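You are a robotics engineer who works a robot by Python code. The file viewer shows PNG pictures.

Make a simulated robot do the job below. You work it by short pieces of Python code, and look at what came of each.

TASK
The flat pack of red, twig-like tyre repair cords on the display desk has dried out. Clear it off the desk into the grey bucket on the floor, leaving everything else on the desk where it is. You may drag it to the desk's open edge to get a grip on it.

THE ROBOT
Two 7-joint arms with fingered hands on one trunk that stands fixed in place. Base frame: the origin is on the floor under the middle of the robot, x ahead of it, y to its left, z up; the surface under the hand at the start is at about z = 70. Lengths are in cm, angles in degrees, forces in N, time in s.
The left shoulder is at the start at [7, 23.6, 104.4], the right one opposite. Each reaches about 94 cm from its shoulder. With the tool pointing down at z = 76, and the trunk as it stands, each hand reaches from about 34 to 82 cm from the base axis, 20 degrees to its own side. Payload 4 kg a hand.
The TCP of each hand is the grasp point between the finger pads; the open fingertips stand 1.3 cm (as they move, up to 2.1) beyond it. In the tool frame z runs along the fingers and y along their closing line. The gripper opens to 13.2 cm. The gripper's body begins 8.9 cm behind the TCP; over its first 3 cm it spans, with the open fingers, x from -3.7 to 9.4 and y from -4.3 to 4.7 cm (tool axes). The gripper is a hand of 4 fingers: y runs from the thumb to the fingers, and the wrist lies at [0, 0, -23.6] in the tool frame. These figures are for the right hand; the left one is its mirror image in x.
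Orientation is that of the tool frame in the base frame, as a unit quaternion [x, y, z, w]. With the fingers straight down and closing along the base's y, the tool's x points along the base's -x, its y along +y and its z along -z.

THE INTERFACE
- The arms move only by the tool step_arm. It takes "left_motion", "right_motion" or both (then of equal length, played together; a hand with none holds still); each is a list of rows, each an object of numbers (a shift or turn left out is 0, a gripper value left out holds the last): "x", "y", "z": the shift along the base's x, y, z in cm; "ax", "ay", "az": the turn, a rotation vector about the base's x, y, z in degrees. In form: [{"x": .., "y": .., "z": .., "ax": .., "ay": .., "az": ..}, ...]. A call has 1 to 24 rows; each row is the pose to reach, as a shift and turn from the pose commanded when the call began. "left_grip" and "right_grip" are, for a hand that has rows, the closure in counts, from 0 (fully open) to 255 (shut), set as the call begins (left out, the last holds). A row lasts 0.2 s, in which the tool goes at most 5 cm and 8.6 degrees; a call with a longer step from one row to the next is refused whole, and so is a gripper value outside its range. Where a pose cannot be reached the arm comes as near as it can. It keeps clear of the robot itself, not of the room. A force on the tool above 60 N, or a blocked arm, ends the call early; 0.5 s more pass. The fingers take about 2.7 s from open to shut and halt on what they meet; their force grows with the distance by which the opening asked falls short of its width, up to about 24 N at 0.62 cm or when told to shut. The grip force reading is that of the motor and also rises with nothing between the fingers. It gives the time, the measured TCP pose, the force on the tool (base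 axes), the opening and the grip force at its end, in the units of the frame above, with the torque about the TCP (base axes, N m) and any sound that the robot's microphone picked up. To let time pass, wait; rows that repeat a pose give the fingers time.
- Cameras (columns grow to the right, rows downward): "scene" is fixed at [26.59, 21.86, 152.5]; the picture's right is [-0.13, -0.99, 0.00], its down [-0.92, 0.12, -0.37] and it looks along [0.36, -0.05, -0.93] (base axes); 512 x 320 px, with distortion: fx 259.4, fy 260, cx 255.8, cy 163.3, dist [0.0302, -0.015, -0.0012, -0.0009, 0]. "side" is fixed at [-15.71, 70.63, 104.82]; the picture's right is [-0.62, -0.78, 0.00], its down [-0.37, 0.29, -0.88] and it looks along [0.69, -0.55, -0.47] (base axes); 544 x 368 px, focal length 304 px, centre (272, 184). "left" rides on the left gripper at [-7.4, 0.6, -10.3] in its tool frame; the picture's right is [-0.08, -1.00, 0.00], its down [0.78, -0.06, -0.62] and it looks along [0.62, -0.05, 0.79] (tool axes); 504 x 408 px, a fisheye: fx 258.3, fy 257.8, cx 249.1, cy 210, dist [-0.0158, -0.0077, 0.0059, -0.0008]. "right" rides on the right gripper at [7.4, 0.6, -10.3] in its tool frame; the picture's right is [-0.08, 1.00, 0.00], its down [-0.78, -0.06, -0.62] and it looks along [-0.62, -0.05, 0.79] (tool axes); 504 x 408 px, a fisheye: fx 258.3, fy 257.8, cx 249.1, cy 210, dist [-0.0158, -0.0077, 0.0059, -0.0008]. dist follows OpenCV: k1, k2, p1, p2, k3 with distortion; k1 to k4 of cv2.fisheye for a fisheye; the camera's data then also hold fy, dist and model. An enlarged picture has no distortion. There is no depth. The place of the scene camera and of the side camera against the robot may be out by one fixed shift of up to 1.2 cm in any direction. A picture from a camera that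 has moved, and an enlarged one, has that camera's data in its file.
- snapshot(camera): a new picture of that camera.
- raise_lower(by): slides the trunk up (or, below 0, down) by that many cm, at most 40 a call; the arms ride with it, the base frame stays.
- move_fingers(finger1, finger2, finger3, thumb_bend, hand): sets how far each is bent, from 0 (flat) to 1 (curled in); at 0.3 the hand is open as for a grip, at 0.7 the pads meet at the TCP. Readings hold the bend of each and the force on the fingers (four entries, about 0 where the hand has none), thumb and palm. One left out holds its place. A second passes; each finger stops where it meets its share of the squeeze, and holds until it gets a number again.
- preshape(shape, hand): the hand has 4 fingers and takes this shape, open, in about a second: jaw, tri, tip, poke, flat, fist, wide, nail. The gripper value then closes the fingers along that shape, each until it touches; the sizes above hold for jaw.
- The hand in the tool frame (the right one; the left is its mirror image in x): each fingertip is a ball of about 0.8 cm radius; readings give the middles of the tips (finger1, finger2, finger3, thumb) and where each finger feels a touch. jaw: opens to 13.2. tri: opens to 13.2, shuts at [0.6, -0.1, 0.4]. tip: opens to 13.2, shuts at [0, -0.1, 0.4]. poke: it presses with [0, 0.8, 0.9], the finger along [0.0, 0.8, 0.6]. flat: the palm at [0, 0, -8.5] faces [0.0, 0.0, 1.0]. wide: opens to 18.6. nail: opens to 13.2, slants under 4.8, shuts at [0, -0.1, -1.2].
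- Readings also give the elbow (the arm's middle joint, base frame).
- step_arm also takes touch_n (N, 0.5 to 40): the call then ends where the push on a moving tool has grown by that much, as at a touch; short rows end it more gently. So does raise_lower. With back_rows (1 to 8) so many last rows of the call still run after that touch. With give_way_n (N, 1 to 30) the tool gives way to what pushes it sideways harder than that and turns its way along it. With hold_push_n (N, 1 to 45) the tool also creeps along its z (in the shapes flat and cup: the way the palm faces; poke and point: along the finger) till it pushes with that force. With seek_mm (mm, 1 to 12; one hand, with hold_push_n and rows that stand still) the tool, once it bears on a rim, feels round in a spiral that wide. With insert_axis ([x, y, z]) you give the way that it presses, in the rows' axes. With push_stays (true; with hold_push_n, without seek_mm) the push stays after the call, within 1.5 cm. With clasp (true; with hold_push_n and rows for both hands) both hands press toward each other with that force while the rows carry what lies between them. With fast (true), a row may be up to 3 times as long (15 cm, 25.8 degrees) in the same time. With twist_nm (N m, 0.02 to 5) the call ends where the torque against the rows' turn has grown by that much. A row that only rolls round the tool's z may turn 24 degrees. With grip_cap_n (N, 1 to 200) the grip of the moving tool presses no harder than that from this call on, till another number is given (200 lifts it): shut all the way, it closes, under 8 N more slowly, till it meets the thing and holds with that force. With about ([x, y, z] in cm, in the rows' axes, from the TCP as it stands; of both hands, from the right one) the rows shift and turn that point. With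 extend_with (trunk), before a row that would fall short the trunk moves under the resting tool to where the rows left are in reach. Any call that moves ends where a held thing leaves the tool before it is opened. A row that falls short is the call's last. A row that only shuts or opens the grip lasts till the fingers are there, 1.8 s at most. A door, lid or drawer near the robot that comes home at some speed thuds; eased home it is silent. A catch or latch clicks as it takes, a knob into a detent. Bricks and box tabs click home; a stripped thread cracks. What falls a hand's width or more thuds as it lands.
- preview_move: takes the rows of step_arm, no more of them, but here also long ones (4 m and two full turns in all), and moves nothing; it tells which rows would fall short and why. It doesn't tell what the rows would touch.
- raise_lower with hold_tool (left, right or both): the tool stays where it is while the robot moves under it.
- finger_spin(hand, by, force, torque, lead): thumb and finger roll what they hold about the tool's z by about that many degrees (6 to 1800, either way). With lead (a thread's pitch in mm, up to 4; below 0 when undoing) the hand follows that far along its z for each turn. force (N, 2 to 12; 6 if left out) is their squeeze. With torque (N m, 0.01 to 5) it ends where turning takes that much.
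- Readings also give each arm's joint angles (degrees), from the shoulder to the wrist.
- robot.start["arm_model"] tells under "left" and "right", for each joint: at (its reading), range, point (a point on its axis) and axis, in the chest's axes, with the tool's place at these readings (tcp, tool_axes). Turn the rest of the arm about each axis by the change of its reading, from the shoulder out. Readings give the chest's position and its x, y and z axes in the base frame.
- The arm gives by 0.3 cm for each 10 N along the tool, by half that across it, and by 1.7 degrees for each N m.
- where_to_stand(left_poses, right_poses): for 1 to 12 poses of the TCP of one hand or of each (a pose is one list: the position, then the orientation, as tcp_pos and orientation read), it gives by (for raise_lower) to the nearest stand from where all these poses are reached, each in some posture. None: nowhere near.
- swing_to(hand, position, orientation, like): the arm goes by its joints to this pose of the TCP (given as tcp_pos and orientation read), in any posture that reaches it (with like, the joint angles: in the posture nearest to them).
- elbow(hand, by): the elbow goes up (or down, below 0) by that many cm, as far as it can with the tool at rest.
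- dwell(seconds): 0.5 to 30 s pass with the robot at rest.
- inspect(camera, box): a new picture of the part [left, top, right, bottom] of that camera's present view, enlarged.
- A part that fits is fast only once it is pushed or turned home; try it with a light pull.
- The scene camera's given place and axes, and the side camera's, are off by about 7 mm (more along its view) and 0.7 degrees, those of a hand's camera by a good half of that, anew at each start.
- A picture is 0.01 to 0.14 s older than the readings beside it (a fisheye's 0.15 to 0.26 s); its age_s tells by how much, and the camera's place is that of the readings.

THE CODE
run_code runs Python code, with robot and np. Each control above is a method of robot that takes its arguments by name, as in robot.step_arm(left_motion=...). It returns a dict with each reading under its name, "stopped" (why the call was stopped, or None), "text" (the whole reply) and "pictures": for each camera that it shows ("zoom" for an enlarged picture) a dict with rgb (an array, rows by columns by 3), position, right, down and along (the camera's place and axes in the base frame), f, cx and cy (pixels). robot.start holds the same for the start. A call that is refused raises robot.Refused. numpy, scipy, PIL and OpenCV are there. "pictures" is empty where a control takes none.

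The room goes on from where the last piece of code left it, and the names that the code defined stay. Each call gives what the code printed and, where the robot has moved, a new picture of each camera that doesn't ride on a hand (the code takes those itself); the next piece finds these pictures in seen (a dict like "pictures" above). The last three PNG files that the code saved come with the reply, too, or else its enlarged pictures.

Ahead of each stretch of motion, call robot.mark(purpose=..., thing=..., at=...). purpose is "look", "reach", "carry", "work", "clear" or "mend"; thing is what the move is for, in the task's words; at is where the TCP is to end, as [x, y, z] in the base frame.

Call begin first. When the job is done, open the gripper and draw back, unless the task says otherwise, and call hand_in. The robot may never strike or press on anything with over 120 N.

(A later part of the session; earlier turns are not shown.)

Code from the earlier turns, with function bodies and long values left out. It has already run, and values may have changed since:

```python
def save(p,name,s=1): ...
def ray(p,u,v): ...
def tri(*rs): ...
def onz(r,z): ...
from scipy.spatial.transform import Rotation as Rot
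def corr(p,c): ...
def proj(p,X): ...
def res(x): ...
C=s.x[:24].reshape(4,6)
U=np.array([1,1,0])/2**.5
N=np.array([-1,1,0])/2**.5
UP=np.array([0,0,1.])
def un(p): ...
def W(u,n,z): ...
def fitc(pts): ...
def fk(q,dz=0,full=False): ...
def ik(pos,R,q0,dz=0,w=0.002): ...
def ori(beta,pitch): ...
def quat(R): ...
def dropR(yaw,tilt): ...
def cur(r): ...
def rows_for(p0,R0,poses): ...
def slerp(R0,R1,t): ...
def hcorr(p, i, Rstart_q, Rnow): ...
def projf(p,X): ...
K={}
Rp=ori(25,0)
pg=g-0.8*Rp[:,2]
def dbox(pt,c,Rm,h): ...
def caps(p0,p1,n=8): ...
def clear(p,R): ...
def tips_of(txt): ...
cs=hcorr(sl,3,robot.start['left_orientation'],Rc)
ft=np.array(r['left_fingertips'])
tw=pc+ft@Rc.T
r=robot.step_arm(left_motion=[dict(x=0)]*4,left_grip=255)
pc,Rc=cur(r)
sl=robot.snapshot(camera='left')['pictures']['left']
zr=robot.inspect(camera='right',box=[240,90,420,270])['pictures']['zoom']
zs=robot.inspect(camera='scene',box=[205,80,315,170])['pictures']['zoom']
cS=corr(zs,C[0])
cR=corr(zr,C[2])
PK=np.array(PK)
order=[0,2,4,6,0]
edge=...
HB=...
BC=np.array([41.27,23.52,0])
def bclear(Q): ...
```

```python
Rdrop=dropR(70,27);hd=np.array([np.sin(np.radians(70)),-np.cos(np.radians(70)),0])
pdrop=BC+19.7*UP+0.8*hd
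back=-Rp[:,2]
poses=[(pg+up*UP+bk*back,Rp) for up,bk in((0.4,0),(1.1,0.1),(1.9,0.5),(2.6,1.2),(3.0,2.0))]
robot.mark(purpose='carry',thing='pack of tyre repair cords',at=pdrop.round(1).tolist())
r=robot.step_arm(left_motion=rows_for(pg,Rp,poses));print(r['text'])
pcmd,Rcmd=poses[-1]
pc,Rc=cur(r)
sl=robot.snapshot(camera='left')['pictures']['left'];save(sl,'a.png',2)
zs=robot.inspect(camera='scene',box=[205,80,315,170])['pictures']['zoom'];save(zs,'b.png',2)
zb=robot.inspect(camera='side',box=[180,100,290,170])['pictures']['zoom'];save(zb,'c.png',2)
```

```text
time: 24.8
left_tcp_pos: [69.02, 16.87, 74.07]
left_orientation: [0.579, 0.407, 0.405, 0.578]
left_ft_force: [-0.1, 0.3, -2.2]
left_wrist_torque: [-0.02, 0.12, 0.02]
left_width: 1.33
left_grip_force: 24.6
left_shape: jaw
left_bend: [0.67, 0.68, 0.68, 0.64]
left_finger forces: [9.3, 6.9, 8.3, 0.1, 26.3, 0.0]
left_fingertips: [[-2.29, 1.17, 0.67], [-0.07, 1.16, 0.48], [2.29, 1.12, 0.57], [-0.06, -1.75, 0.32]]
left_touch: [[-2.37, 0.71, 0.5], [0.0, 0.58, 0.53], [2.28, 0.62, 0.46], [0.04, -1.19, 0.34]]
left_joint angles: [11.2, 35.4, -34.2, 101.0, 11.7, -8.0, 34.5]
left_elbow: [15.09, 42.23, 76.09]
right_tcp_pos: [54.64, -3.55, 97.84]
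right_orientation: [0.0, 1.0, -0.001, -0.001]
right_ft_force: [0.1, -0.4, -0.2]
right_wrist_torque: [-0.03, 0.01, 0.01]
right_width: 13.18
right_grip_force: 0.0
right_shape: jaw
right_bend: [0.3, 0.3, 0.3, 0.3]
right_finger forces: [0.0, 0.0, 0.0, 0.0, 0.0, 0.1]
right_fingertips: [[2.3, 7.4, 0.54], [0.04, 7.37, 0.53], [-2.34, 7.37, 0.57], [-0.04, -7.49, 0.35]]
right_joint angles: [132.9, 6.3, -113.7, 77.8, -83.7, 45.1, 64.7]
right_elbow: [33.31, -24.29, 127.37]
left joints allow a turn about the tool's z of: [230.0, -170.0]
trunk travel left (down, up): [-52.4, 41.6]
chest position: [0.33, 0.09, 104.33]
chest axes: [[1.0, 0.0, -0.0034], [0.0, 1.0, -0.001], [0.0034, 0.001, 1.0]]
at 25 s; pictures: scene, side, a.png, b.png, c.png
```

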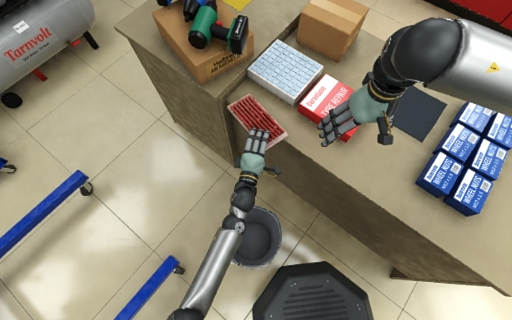

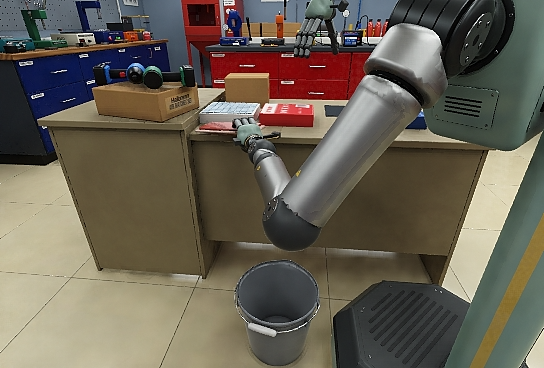

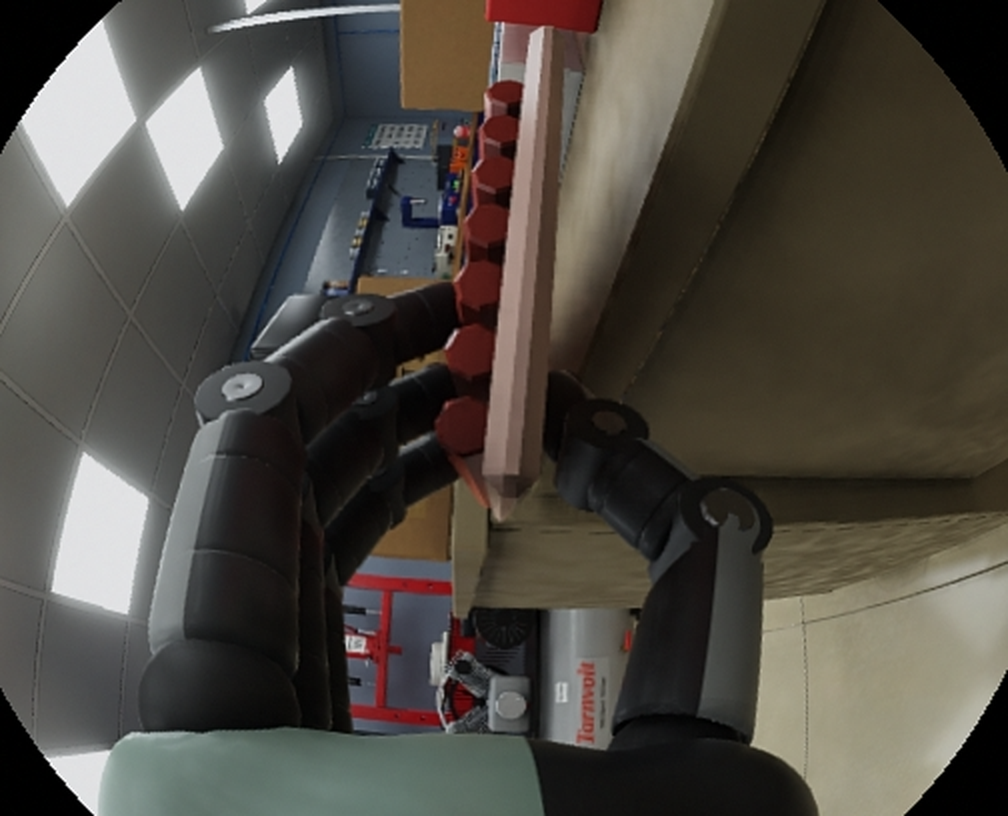

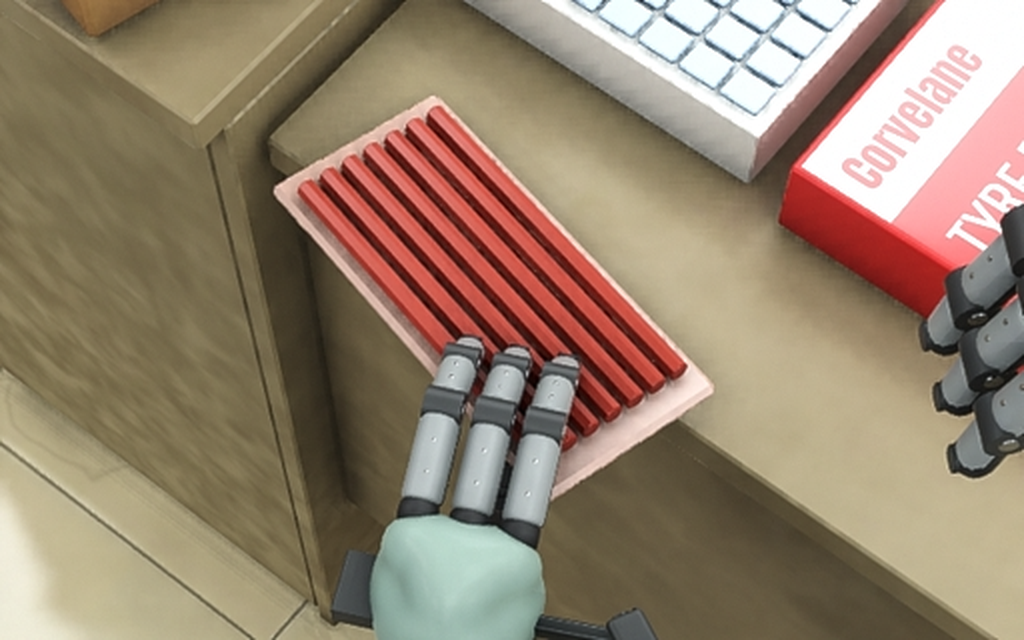

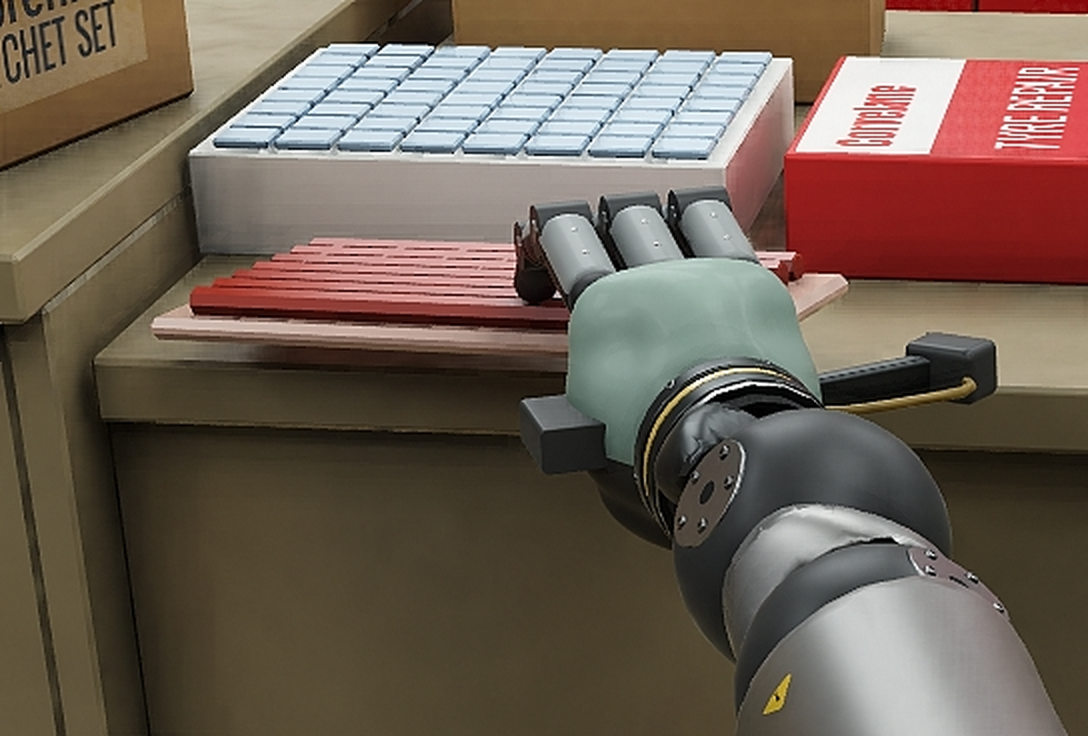

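```python
pab=pdrop+np.array([0,0,27.])
ctr=[pcmd,np.array([56,22,78.]),np.array([pab[0],pab[1]+1,70.]),pab]
def bez(c,t): return (1-t)**3*c[0]+3*t*(1-t)**2*c[1]+3*t*t*(1-t)*c[2]+t**3*c[3]
sagE=edge@Rot.from_euler('x',12,degrees=True).as_matrix().T
print(sagE[:,1].min(),np.degrees(Rot.from_matrix(Rdrop@Rp.T).magnitude()))
poses=[];n=24
for i in range(1,n+1):
    s_=i/n;t=0.5*s_+0.5*(1-np.cos(np.pi*s_))/2
    w=np.clip((s_-0.2)/0.8,0,1);w=0.65*w+0.35*(1-np.cos(np.pi*w))/2
    poses.append((bez(ctr,t),slerp(Rp,Rdrop,w)))
Rdesk=np.c_[U,N,UP]
for p,R in poses:
    Q=np.r_[p+edge@R.T,p+sagE@R.T]
    print(p.round(1),'desk',round(min(dbox(q,W(40,-71.4,35.05),Rdesk,np.array([41,30,35.05])) for q in Q),1),'cab',round(min(dbox(q,W(111.2,-67.3,37.5),Rdesk,np.array([30,30,37.5])) for q in Q),1),'low',Q[:,2].min().round(1))
rows=rows_for(pcmd,Rcmd,poses)
print(robot.preview_move(left_motion=rows)['text'])
```

```text
-4.617474556074264 105.84314552073141
[68.2 17.3 74.3] desk -0.5 cab 3.8 low 69.6
[67.1 17.7 74.5] desk -0.2 cab 4.4 low 69.9
[65.9 18.1 74.7] desk 0.0 cab 5.2 low 70.1
[64.5 18.6 74.9] desk 0.2 cab 6.2 low 70.3
[62.9 19.1 75. ] desk 0.1 cab 7.3 low 70.2
[61.3 19.6 74.9] desk 1.5 cab 8.3 low 69.2
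[59.6 20.1 74.7] desk 3.1 cab 9.4 low 68.0
[57.8 20.6 74.4] desk 5.3 cab 10.4 low 66.5
[55.9 21.1 73.8] desk 7.6 cab 11.6 low 64.7
[54.1 21.6 72.9] desk 9.9 cab 13.4 low 62.6
[52.3 22.  71.9] desk 12.2 cab 15.5 low 60.3
[50.6 22.4 70.6] desk 13.6 cab 17.9 low 57.8
[49.1 22.7 69.1] desk 14.6 cab 20.4 low 55.1
[47.6 22.9 67.3] desk 15.5 cab 23.0 low 52.2
[46.3 23.2 65.4] desk 16.3 cab 25.5 low 49.3
[45.2 23.3 63.3] desk 17.0 cab 28.0 low 46.5
[44.3 23.4 61.1] desk 17.6 cab 30.3 low 43.6
[43.6 23.5 58.8] desk 18.1 cab 32.5 low 40.9
[43.  23.5 56.5] desk 18.4 cab 34.5 low 38.3
[42.6 23.5 54.2] desk 18.7 cab 35.1 low 35.9
[42.3 23.4 52.1] desk 18.9 cab 34.8 low 33.8
[42.1 23.4 50.1] desk 19.0 cab 34.5 low 31.7
[42.  23.3 48.3] desk 19.0 cab 34.3 low 29.8
[42.  23.2 46.7] desk 19.1 cab 34.0 low 28.3
every row is in reach
left fingertips at the last pose, as now bent (base frame): [[44.6, 23.5, 47.3], [42.6, 24.3, 46.3], [40.7, 24.9, 45.3], [41.5, 21.5, 46.5]]
at 25 s; pictures: scene, side
```

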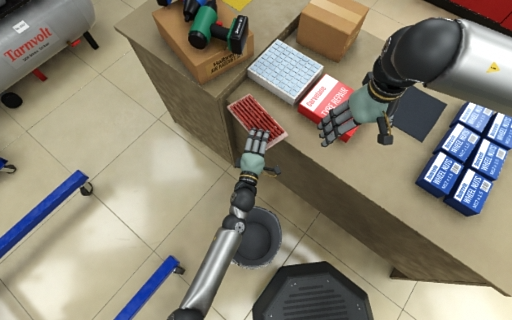

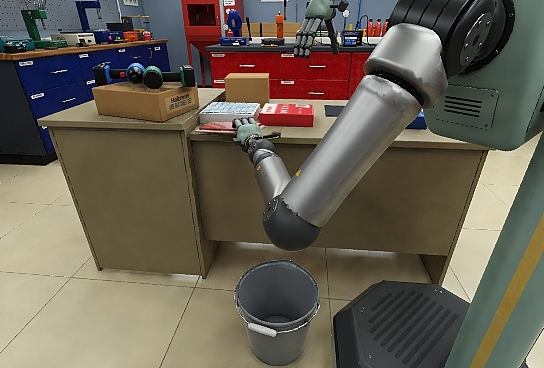

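```python
ctr=[pcmd,np.array([57,21.5,84.]),np.array([pab[0],pab[1]+1,68.]),pab]
poses=[]
for i in range(1,n+1):
    s_=i/n;t=0.5*s_+0.5*(1-np.cos(np.pi*s_))/2
    w=np.clip((s_-0.2)/0.8,0,1);w=0.65*w+0.35*(1-np.cos(np.pi*w))/2
    poses.append((bez(ctr,t),slerp(Rp,Rdrop,w)))
print([round(min(dbox(q,W(40,-71.4,35.05),Rdesk,np.array([41,30,35.05])) for q in p+sagE@R.T),1) for p,R in poses[:9]])
rows=rows_for(pcmd,Rcmd,poses)
pv=robot.preview_move(left_motion=rows)['text'];assert 'every row is in reach' in pv,pv
robot.mark(purpose='carry',thing='pack of tyre repair cords',at=pdrop.round(1).tolist())
r=robot.step_arm(left_motion=rows);print(r['text'])
pcmd,Rcmd=poses[-1]
pc,Rc=cur(r)
sl=robot.snapshot(camera='left')['pictures']['left'];save(sl,'a.png',2)
zs=robot.inspect(camera='scene',box=[190,180,320,290])['pictures']['zoom'];save(zs,'b.png',2)
zb=robot.inspect(camera='side',box=[170,170,400,368])['pictures']['zoom'];save(zb,'c.png',2)
```

```text
[np.float64(-0.1), np.float64(0.6), np.float64(1.2), np.float64(1.8), np.float64(2.0), np.float64(1.6), np.float64(3.2), np.float64(5.0), np.float64(7.2)]
time: 30.1
left_tcp_pos: [42.04, 23.18, 46.75]
left_orientation: [0.167, 0.957, -0.04, 0.233]
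left_ft_force: [0.8, 0.0, -2.1]
left_wrist_torque: [0.03, -0.02, 0.0]
left_width: 1.22
left_grip_force: 23.8
left_shape: jaw
left_bend: [0.68, 0.69, 0.69, 0.64]
left_finger forces: [8.4, 6.4, 8.0, 0.0, 22.9, 0.1]
left_fingertips: [[-2.28, 1.17, 0.6], [0.02, 1.1, 0.41], [2.37, 1.01, 0.59], [0.04, -1.91, 0.37]]
left_touch: [[-2.34, 0.52, 0.56], [-0.02, 0.52, 0.48], [2.26, 0.49, 0.5], [-0.03, -1.28, 0.38]]
left_joint angles: [-17.8, 32.4, -12.0, 112.1, -34.5, -50.6, 133.4]
left_elbow: [0.96, 41.58, 75.16]
right_tcp_pos: [54.65, -3.54, 97.82]
right_orientation: [0.0, 1.0, -0.001, -0.001]
right_ft_force: [0.7, -0.8, -0.4]
right_wrist_torque: [0.0, 0.01, -0.03]
right_width: 13.18
right_grip_force: 0.1
right_shape: jaw
right_bend: [0.3, 0.3, 0.3, 0.3]
right_finger forces: [0.0, 0.0, 0.0, 0.0, 0.0, 0.0]
right_fingertips: [[2.3, 7.4, 0.54], [0.04, 7.37, 0.53], [-2.34, 7.37, 0.57], [-0.04, -7.49, 0.35]]
right_joint angles: [132.9, 6.2, -113.8, 77.6, -83.7, 45.1, 64.6]
right_elbow: [33.31, -24.29, 127.37]
left joints allow a turn about the tool's z of: [350.0, -80.0]
trunk travel left (down, up): [-52.4, 41.6]
chest position: [0.26, -0.0, 104.37]
chest axes: [[1.0, 0.0, -0.0028], [0.0, 1.0, -0.0011], [0.0028, 0.0011, 1.0]]
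at 30 s; pictures: scene, side, a.png, b.png, c.png
```

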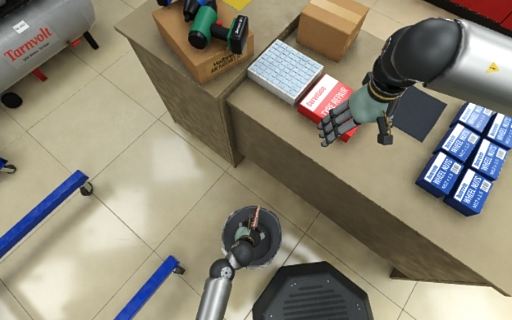

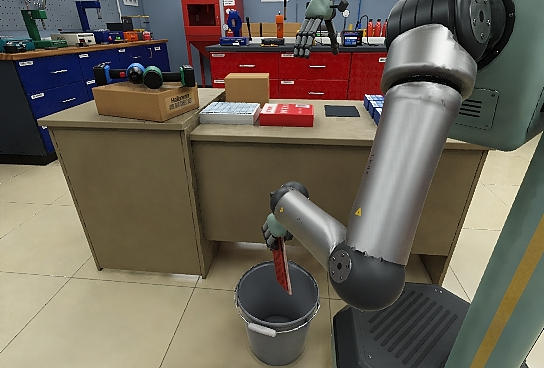

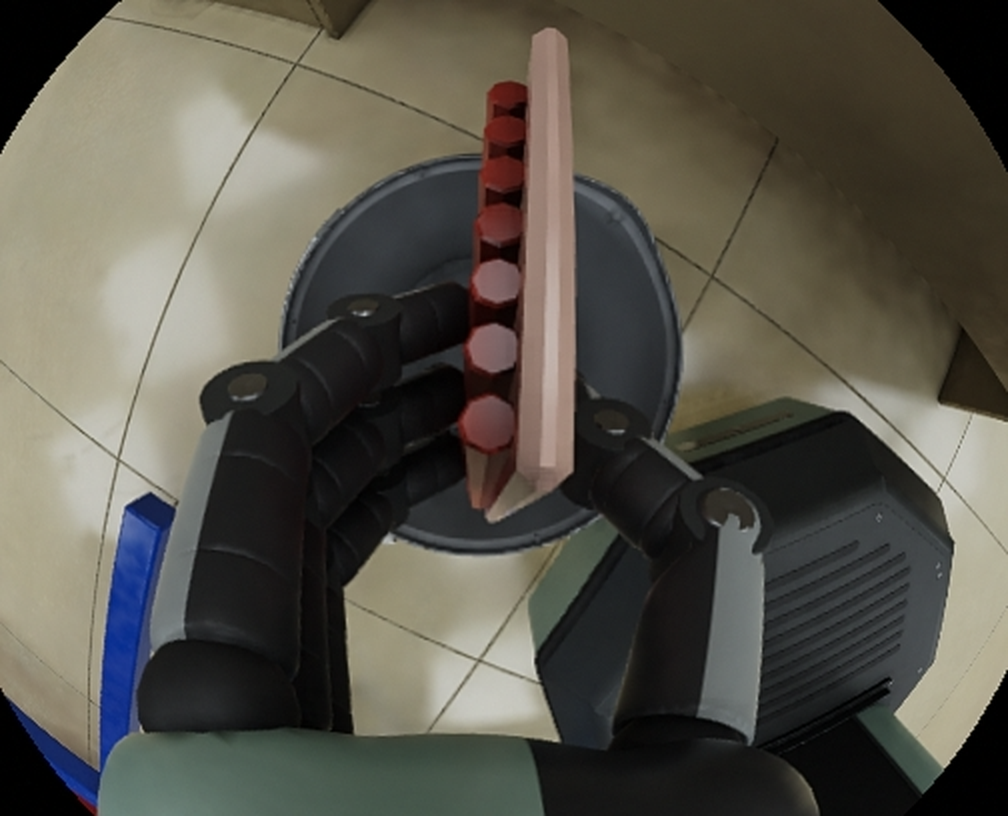

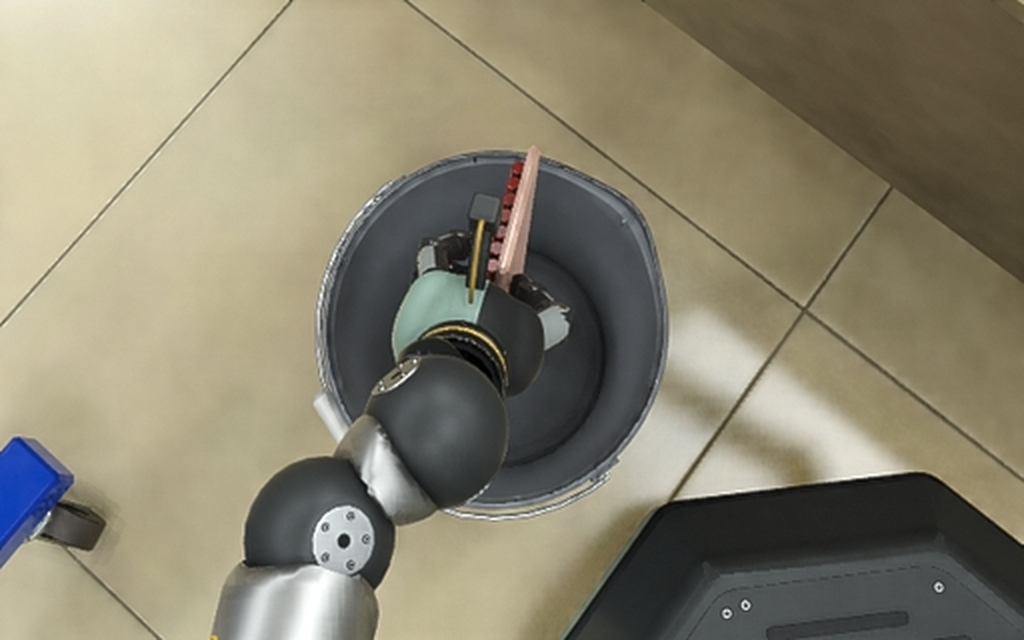

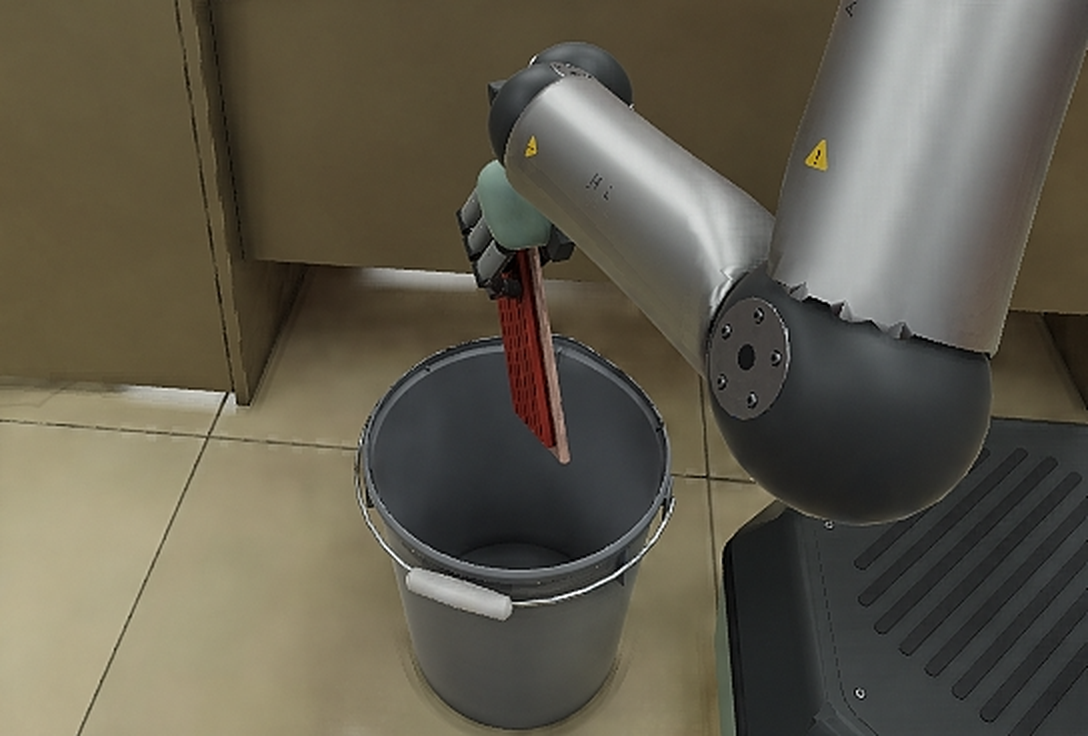

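```python
cs=hcorr(sl,3,robot.start['left_orientation'],Rc)
print(fitc([onz(ray(cs,u/2,v/2),25.8) for u,v in[(280,335),(310,243),(400,170),(470,154),(683,360),(668,430),(490,555),(420,548)]]))
cB=corr(zb,C[1])
for k,i in zip(K,range(0,8,2)):
    q=pc+Rc@np.array([PK[i,0],-0.5,PK[i,2]]);print(k,q,proj(cB,q)*2,proj(corr(zs,C[0]),q)*2,projf(cs,q)*2)
n=12;poses=[]
for i in range(1,n+1):
    s_=i/n;t=0.4*s_+0.6*(1-np.cos(np.pi*s_))/2
    poses.append((pcmd-24.5*t*UP,Rcmd))
rows=rows_for(pcmd,Rcmd,poses)
print(robot.preview_move(left_motion=rows+[dict(z=-29.)])['text'])
```

```text
(array([41.37, 23.55]), np.float64(13.995354591732266))
NL [33.28 25.82 32.41] [557.4 461.1] [475.7  424.54] [482.9  518.65]
FL [42.3  22.58 28.33] [517.34 415.13] [506.15 303.47] [492.03 343.62]
FR [50.69 19.54 49.21] [484.17 171.84] [533.46 134.56] [548.12   3.15]
NR [42.11 22.61 53.19] [519.54 190.09] [501.77 255.93] [550.32 443.09]
every row is in reach
left fingertips at the last pose, as now bent (base frame): [[44.5, 23.4, 18.3], [42.6, 24.2, 17.3], [40.6, 24.8, 16.3], [41.5, 21.4, 17.4]]
at 30 s; pictures: scene, side
```

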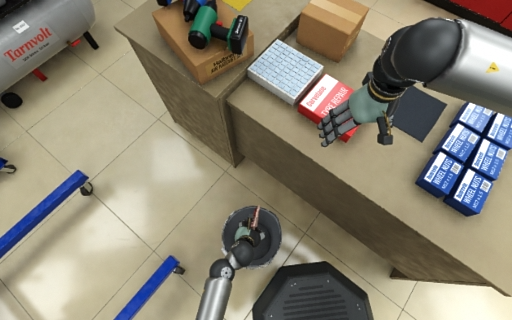

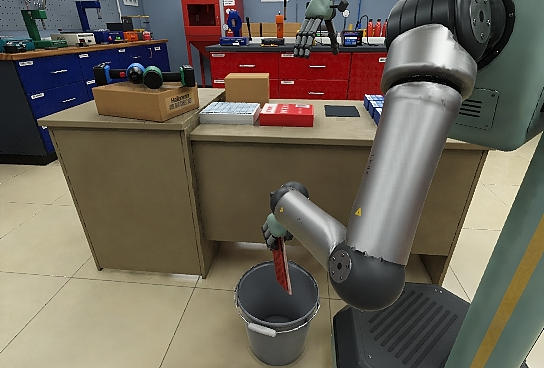

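```python
robot.mark(purpose='carry',thing='pack of tyre repair cords',at=(pdrop-0.6*UP).round(1).tolist())
r=robot.step_arm(left_motion=rows);print(r['left_tcp_pos'],r['left_ft_force'],r['stopped'],r['left_width'])
if r['stopped'] is None and abs(r['left_ft_force'][2]+2)<1.8:
    r=robot.step_arm(left_motion=[dict(z=-z) for z in(.5,1,1.5,2,2.4,2.7,3,3.3,3.6,3.9)],touch_n=1.8)
print(r['text'])
pc,Rc=cur(r)
sl=robot.snapshot(camera='left')['pictures']['left'];save(sl,'a.png',2)
zs=robot.inspect(camera='scene',box=[190,180,320,290])['pictures']['zoom'];save(zs,'b.png',2)
zb=robot.inspect(camera='side',box=[190,220,370,368])['pictures']['zoom'];save(zb,'c.png',2)
```

```text
[42.01, 23.32, 22.17] [0.1, -0.3, -1.2] None 1.21
time: 35.8
left_tcp_pos: [42.1, 23.17, 19.34]
left_orientation: [0.168, 0.958, -0.04, 0.231]
left_ft_force: [0.3, 0.6, -1.6]
left_wrist_torque: [0.01, -0.03, -0.02]
left_width: 1.22
left_grip_force: 23.9
left_shape: jaw
left_bend: [0.68, 0.69, 0.69, 0.64]
left_finger forces: [8.2, 6.2, 8.7, 0.1, 23.4, 0.0]
left_fingertips: [[-2.28, 1.17, 0.6], [-0.02, 1.0, 0.49], [2.37, 1.01, 0.59], [0.02, -2.01, 0.44]]
left_touch: [[-2.33, 0.51, 0.62], [-0.11, 0.45, 0.51], [2.35, 0.4, 0.5], [-0.1, -1.32, 0.42]]
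left_joint angles: [4.3, 13.4, -28.3, 39.0, -8.6, -9.0, 104.9]
left_elbow: [12.57, 30.08, 70.34]
right_tcp_pos: [54.65, -3.57, 97.81]
right_orientation: [0.0, 1.0, -0.001, -0.001]
right_ft_force: [0.1, -0.1, 0.5]
right_wrist_torque: [-0.01, 0.0, 0.02]
right_width: 13.18
right_grip_force: 0.0
right_shape: jaw
right_bend: [0.3, 0.3, 0.3, 0.3]
right_finger forces: [0.0, 0.1, 0.1, 0.0, 0.1, 0.0]
right_fingertips: [[2.3, 7.4, 0.54], [0.04, 7.37, 0.53], [-2.34, 7.37, 0.57], [-0.04, -7.49, 0.35]]
right_joint angles: [132.8, 6.3, -113.8, 77.7, -83.7, 45.1, 64.7]
right_elbow: [33.31, -24.29, 127.37]
left joints allow a turn about the tool's z of: [360.0, -150.0]
trunk travel left (down, up): [-52.4, 41.6]
chest position: [0.32, 0.17, 104.41]
chest axes: [[1.0, 0.0, -0.0031], [0.0, 1.0, -0.0008], [0.0031, 0.0008, 1.0]]
stopped in row 9 (left hand): the force on the tool changed by as much as was asked; the commanded pose now lies on the row's line, as far along as the tool got
at 36 s; pictures: scene, side, a.png, b.png, c.png
```

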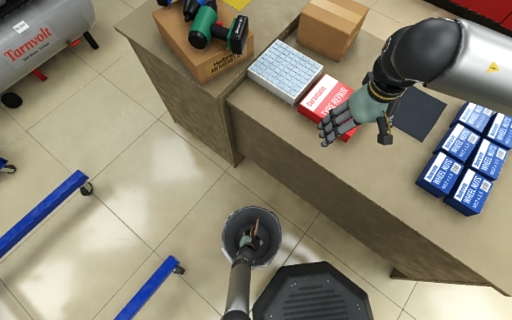

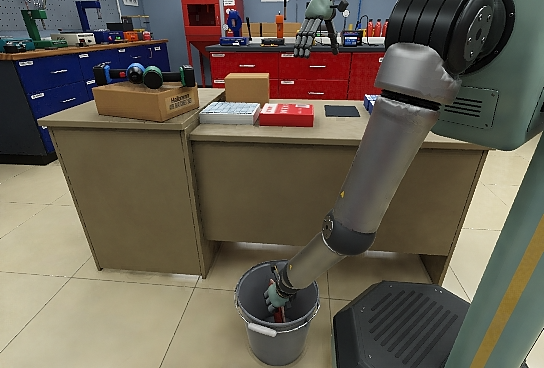

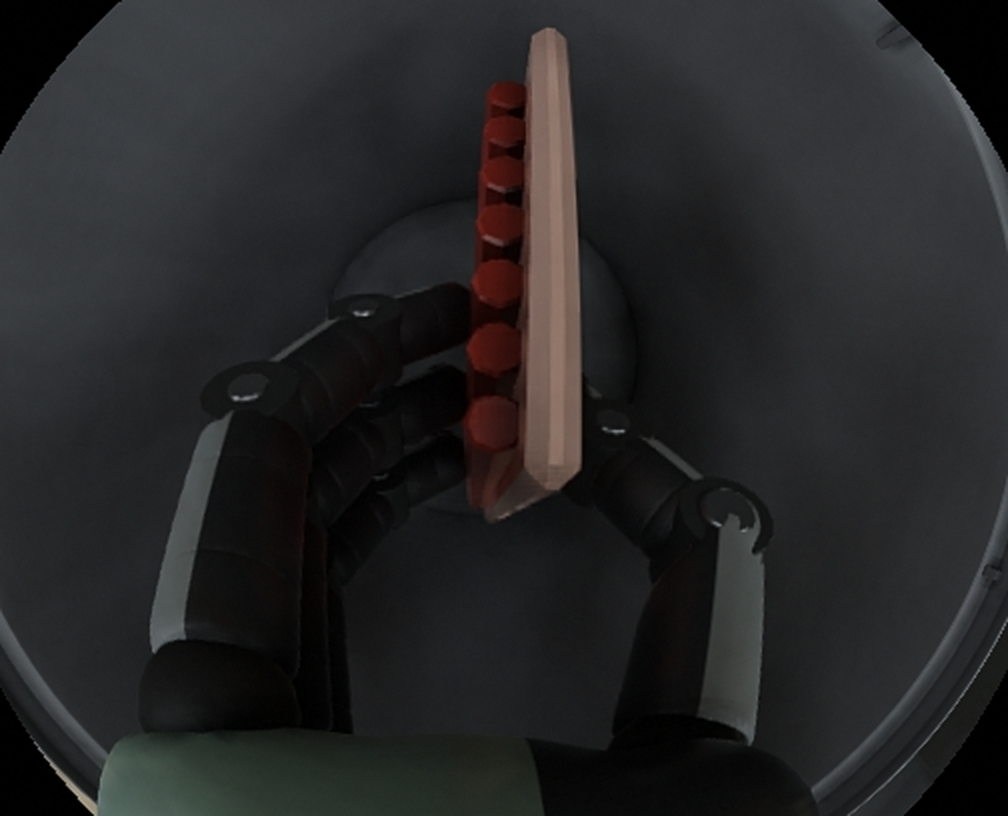

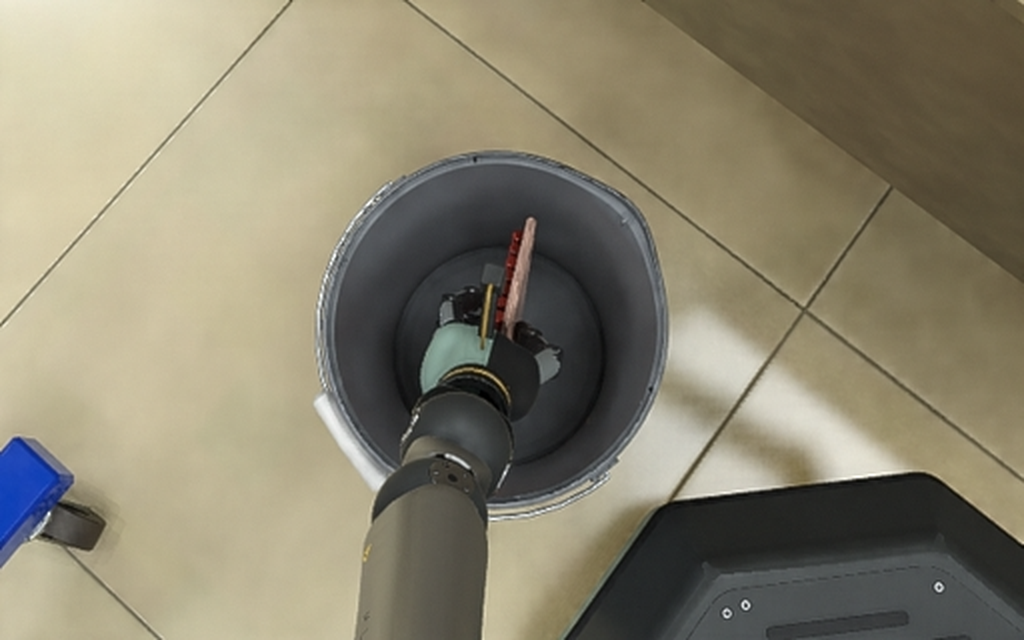

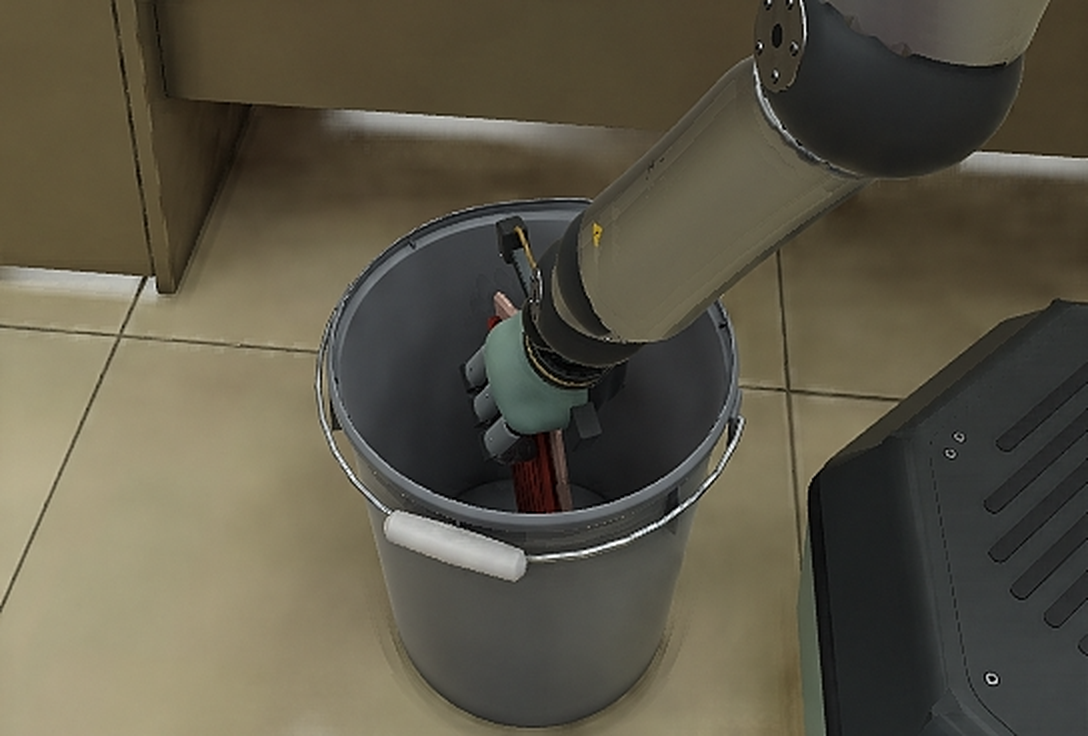

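```python
robot.mark(purpose='clear',thing='pack of tyre repair cords',at=(pc+26*UP).round(1).tolist())
r=robot.step_arm(left_motion=[dict(z=0)]*2,left_grip=0);print(r['text'])
pc,Rc=cur(r)
sl=robot.snapshot(camera='left')['pictures']['left'];save(sl,'a.png',2)
zs=robot.inspect(camera='scene',box=[190,180,320,290])['pictures']['zoom'];save(zs,'b.png',2)
```

```text
time: 38.8
left_tcp_pos: [42.09, 23.22, 19.32]
left_orientation: [0.168, 0.957, -0.041, 0.232]
left_ft_force: [0.3, 0.6, 0.6]
left_mean force: [0.12, 0.0, -0.19]
left_wrist_torque: [0.02, -0.01, 0.01]
left_width: 13.21
left_grip_force: 0.0
left_shape: jaw
left_bend: [0.29, 0.3, 0.3, 0.28]
left_finger forces: [0.0, 0.1, 0.0, 0.0, 0.1, 0.1]
left_fingertips: [[-2.28, 7.47, 0.5], [0.03, 7.46, 0.59], [2.4, 7.38, 0.68], [-0.04, -7.58, 0.37]]
left_joint angles: [4.4, 13.3, -28.2, 38.7, -8.6, -8.8, 104.8]
left_elbow: [12.26, 30.27, 70.76]
right_tcp_pos: [54.63, -3.57, 97.83]
right_orientation: [0.0, 1.0, -0.001, -0.001]
right_ft_force: [0.1, 0.4, -0.1]
right_mean force: [-0.24, -0.04, 0.15]
right_wrist_torque: [0.01, 0.0, 0.01]
right_width: 13.18
right_grip_force: 0.1
right_shape: jaw
right_bend: [0.3, 0.3, 0.3, 0.3]
right_finger forces: [0.0, 0.0, 0.0, 0.1, 0.1, 0.1]
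right_fingertips: [[2.3, 7.4, 0.54], [0.04, 7.37, 0.53], [-2.34, 7.37, 0.57], [-0.04, -7.49, 0.35]]
right_joint angles: [132.8, 6.3, -113.8, 77.7, -83.7, 45.0, 64.7]
right_elbow: [33.31, -24.29, 127.37]
left joints allow a turn about the tool's z of: [360.0, -150.0]
trunk travel left (down, up): [-52.4, 41.6]
chest position: [0.3, 0.16, 104.42]
chest axes: [[1.0, 0.0, -0.0029], [0.0, 1.0, -0.0007], [0.0029, 0.0007, 1.0]]
at 39 s; pictures: scene, side, a.png, b.png
```

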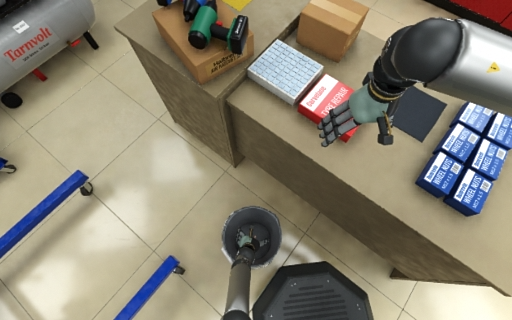

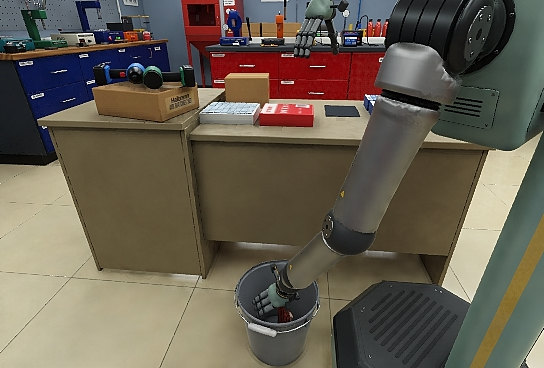

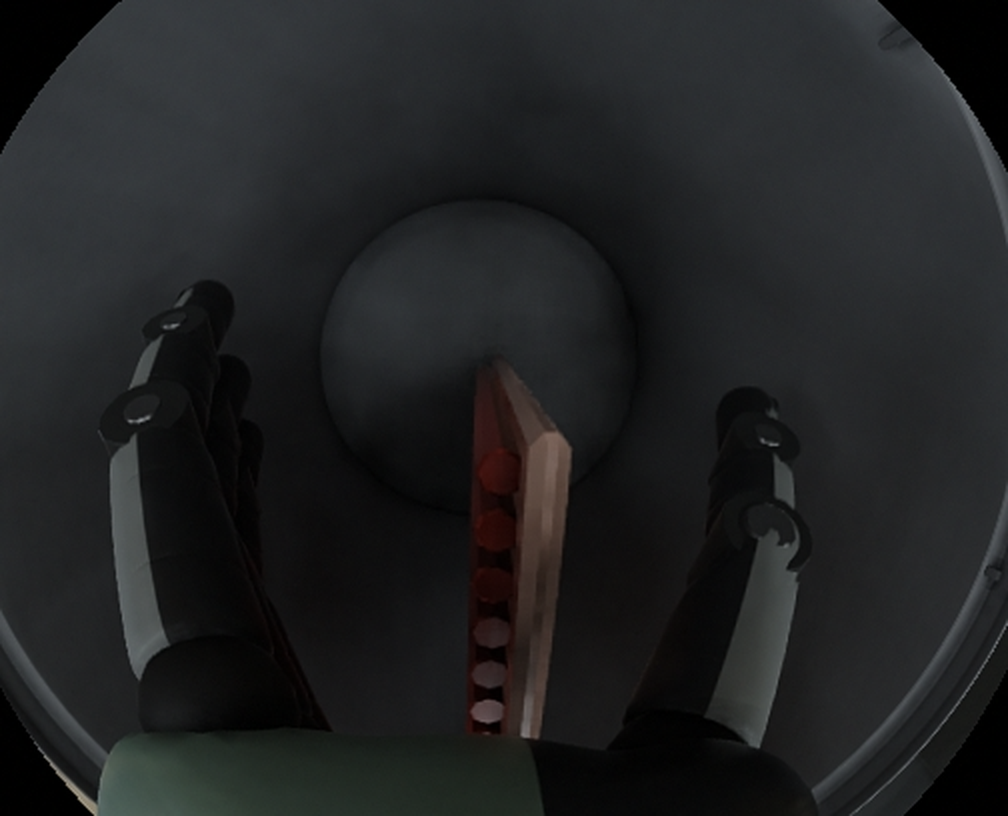

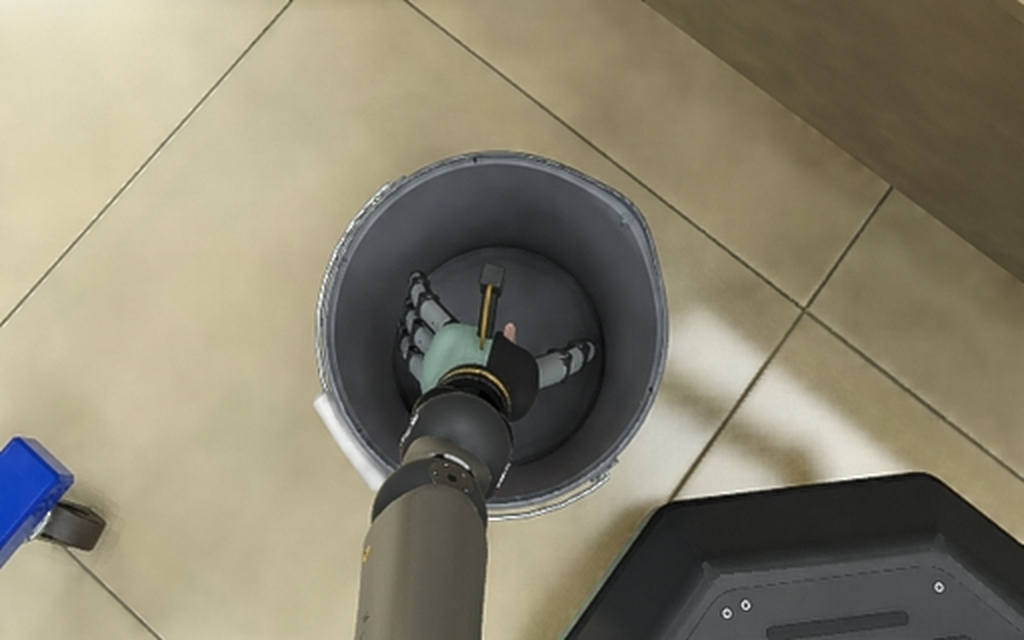

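```python
n=13;rows=[]
for i in range(1,n+1):
    s_=i/n;t=0.3*s_+0.7*(1-np.cos(np.pi*s_))/2
    rows.append(dict(z=30*t))
robot.mark(purpose='clear',thing='pack of tyre repair cords',at=(pc+30*UP).round(1).tolist())
r=robot.step_arm(left_motion=rows);print(r['text'])
pc,Rc=cur(r)
sl=robot.snapshot(camera='left')['pictures']['left'];save(sl,'a.png',2)
zs=robot.inspect(camera='scene',box=[140,0,512,230])['pictures']['zoom'];save(zs,'b.png',2)
zb=robot.inspect(camera='side',box=[190,200,370,368])['pictures']['zoom'];save(zb,'c.png',2)
```

```text
time: 42.6
left_tcp_pos: [42.03, 23.25, 49.43]
left_orientation: [0.168, 0.957, -0.041, 0.232]
left_ft_force: [-0.3, 0.1, 0.2]
left_wrist_torque: [0.02, -0.04, 0.01]
left_width: 13.21
left_grip_force: 0.1
left_shape: jaw
left_bend: [0.29, 0.3, 0.3, 0.28]
left_finger forces: [0.0, 0.0, 0.0, 0.0, 0.0, 0.0]
left_fingertips: [[-2.28, 7.47, 0.5], [0.03, 7.46, 0.59], [2.4, 7.38, 0.68], [-0.04, -7.58, 0.37]]
left_joint angles: [-18.0, 30.6, -7.2, 115.9, -42.9, -53.5, 137.8]
left_elbow: [0.77, 40.9, 75.07]
right_tcp_pos: [54.63, -3.55, 97.83]
right_orientation: [0.0, 1.0, -0.001, -0.001]
right_ft_force: [0.3, -0.2, -0.3]
right_wrist_torque: [0.0, -0.04, -0.02]
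right_width: 13.18
right_grip_force: 0.1
right_shape: jaw
right_bend: [0.3, 0.3, 0.3, 0.3]
right_finger forces: [0.0, 0.1, 0.0, 0.1, 0.0, 0.0]
right_fingertips: [[2.3, 7.4, 0.54], [0.04, 7.37, 0.53], [-2.34, 7.37, 0.57], [-0.04, -7.49, 0.35]]
right_joint angles: [132.8, 6.2, -113.8, 77.6, -83.7, 45.1, 64.6]
right_elbow: [33.31, -24.29, 127.37]
left joints allow a turn about the tool's z of: [350.0, -70.0]
trunk travel left (down, up): [-52.4, 41.6]
chest position: [0.27, 0.19, 104.41]
chest axes: [[1.0, 0.0, -0.0025], [0.0, 1.0, -0.001], [0.0025, 0.001, 1.0]]
at 43 s; pictures: scene, side, a.png, b.png, c.png
```

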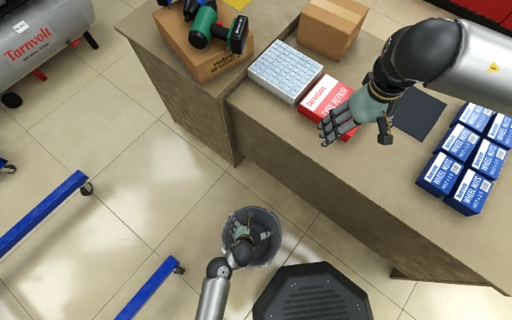

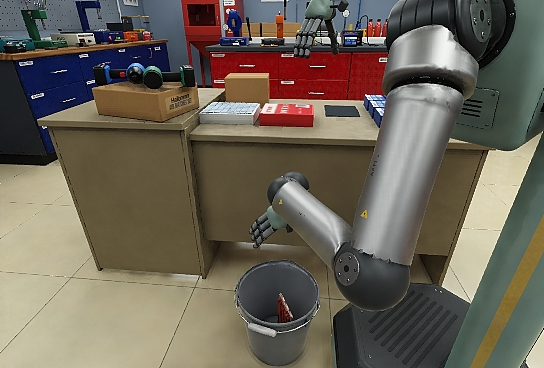

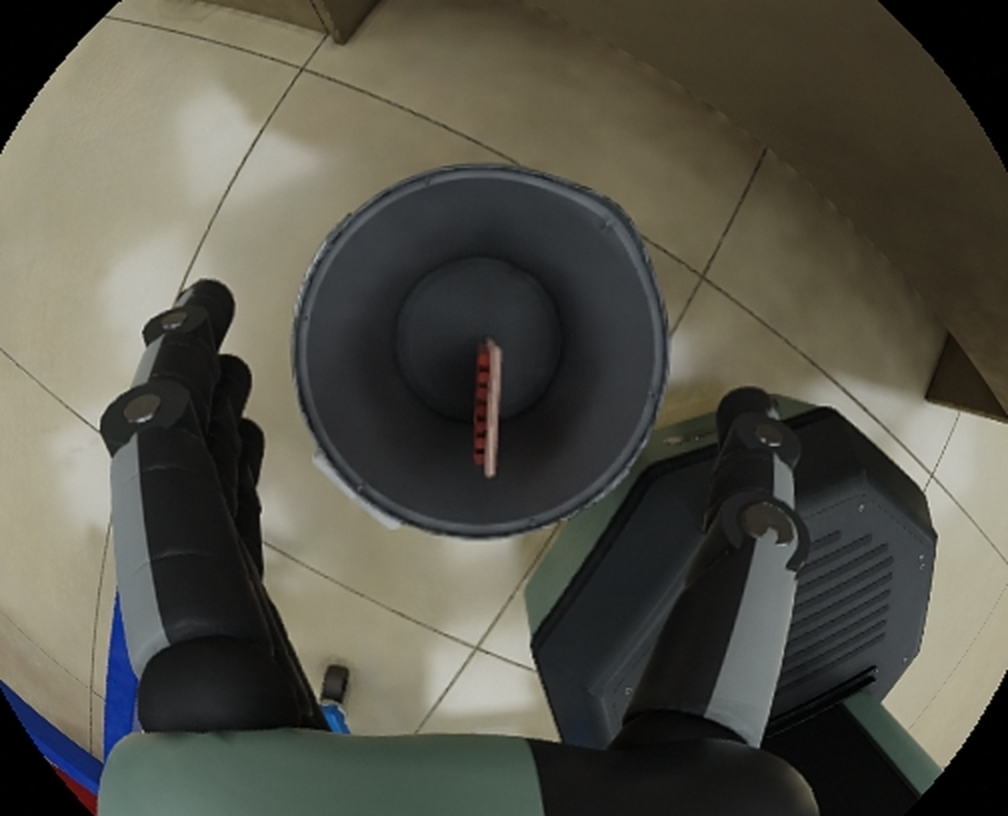

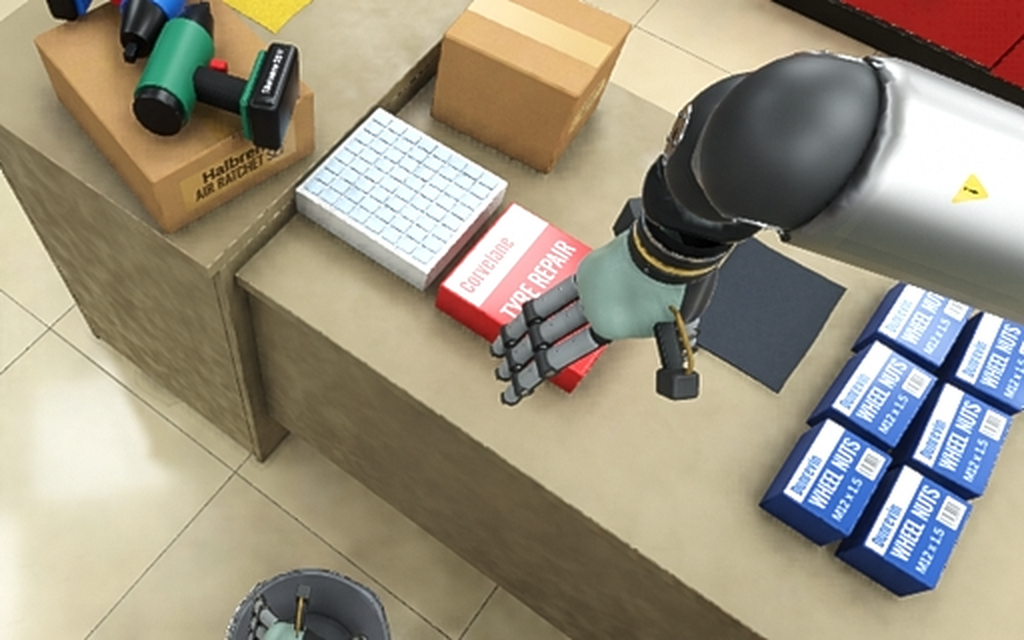

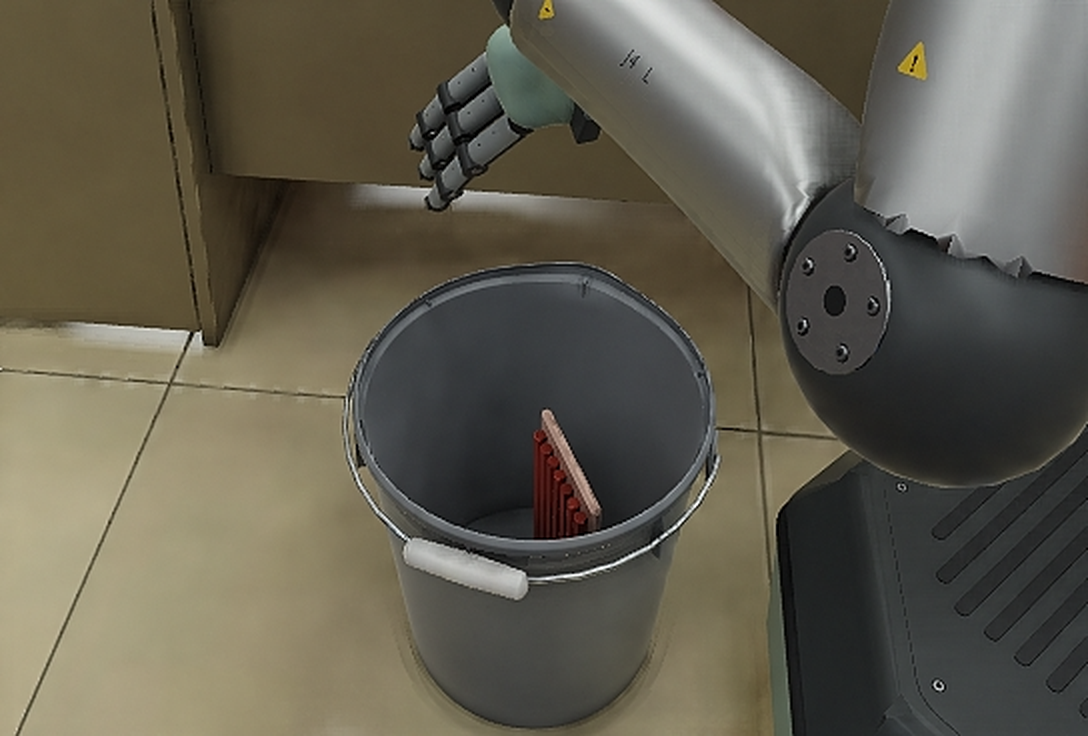

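Request:
hand_in()

```text
Handed in.
```

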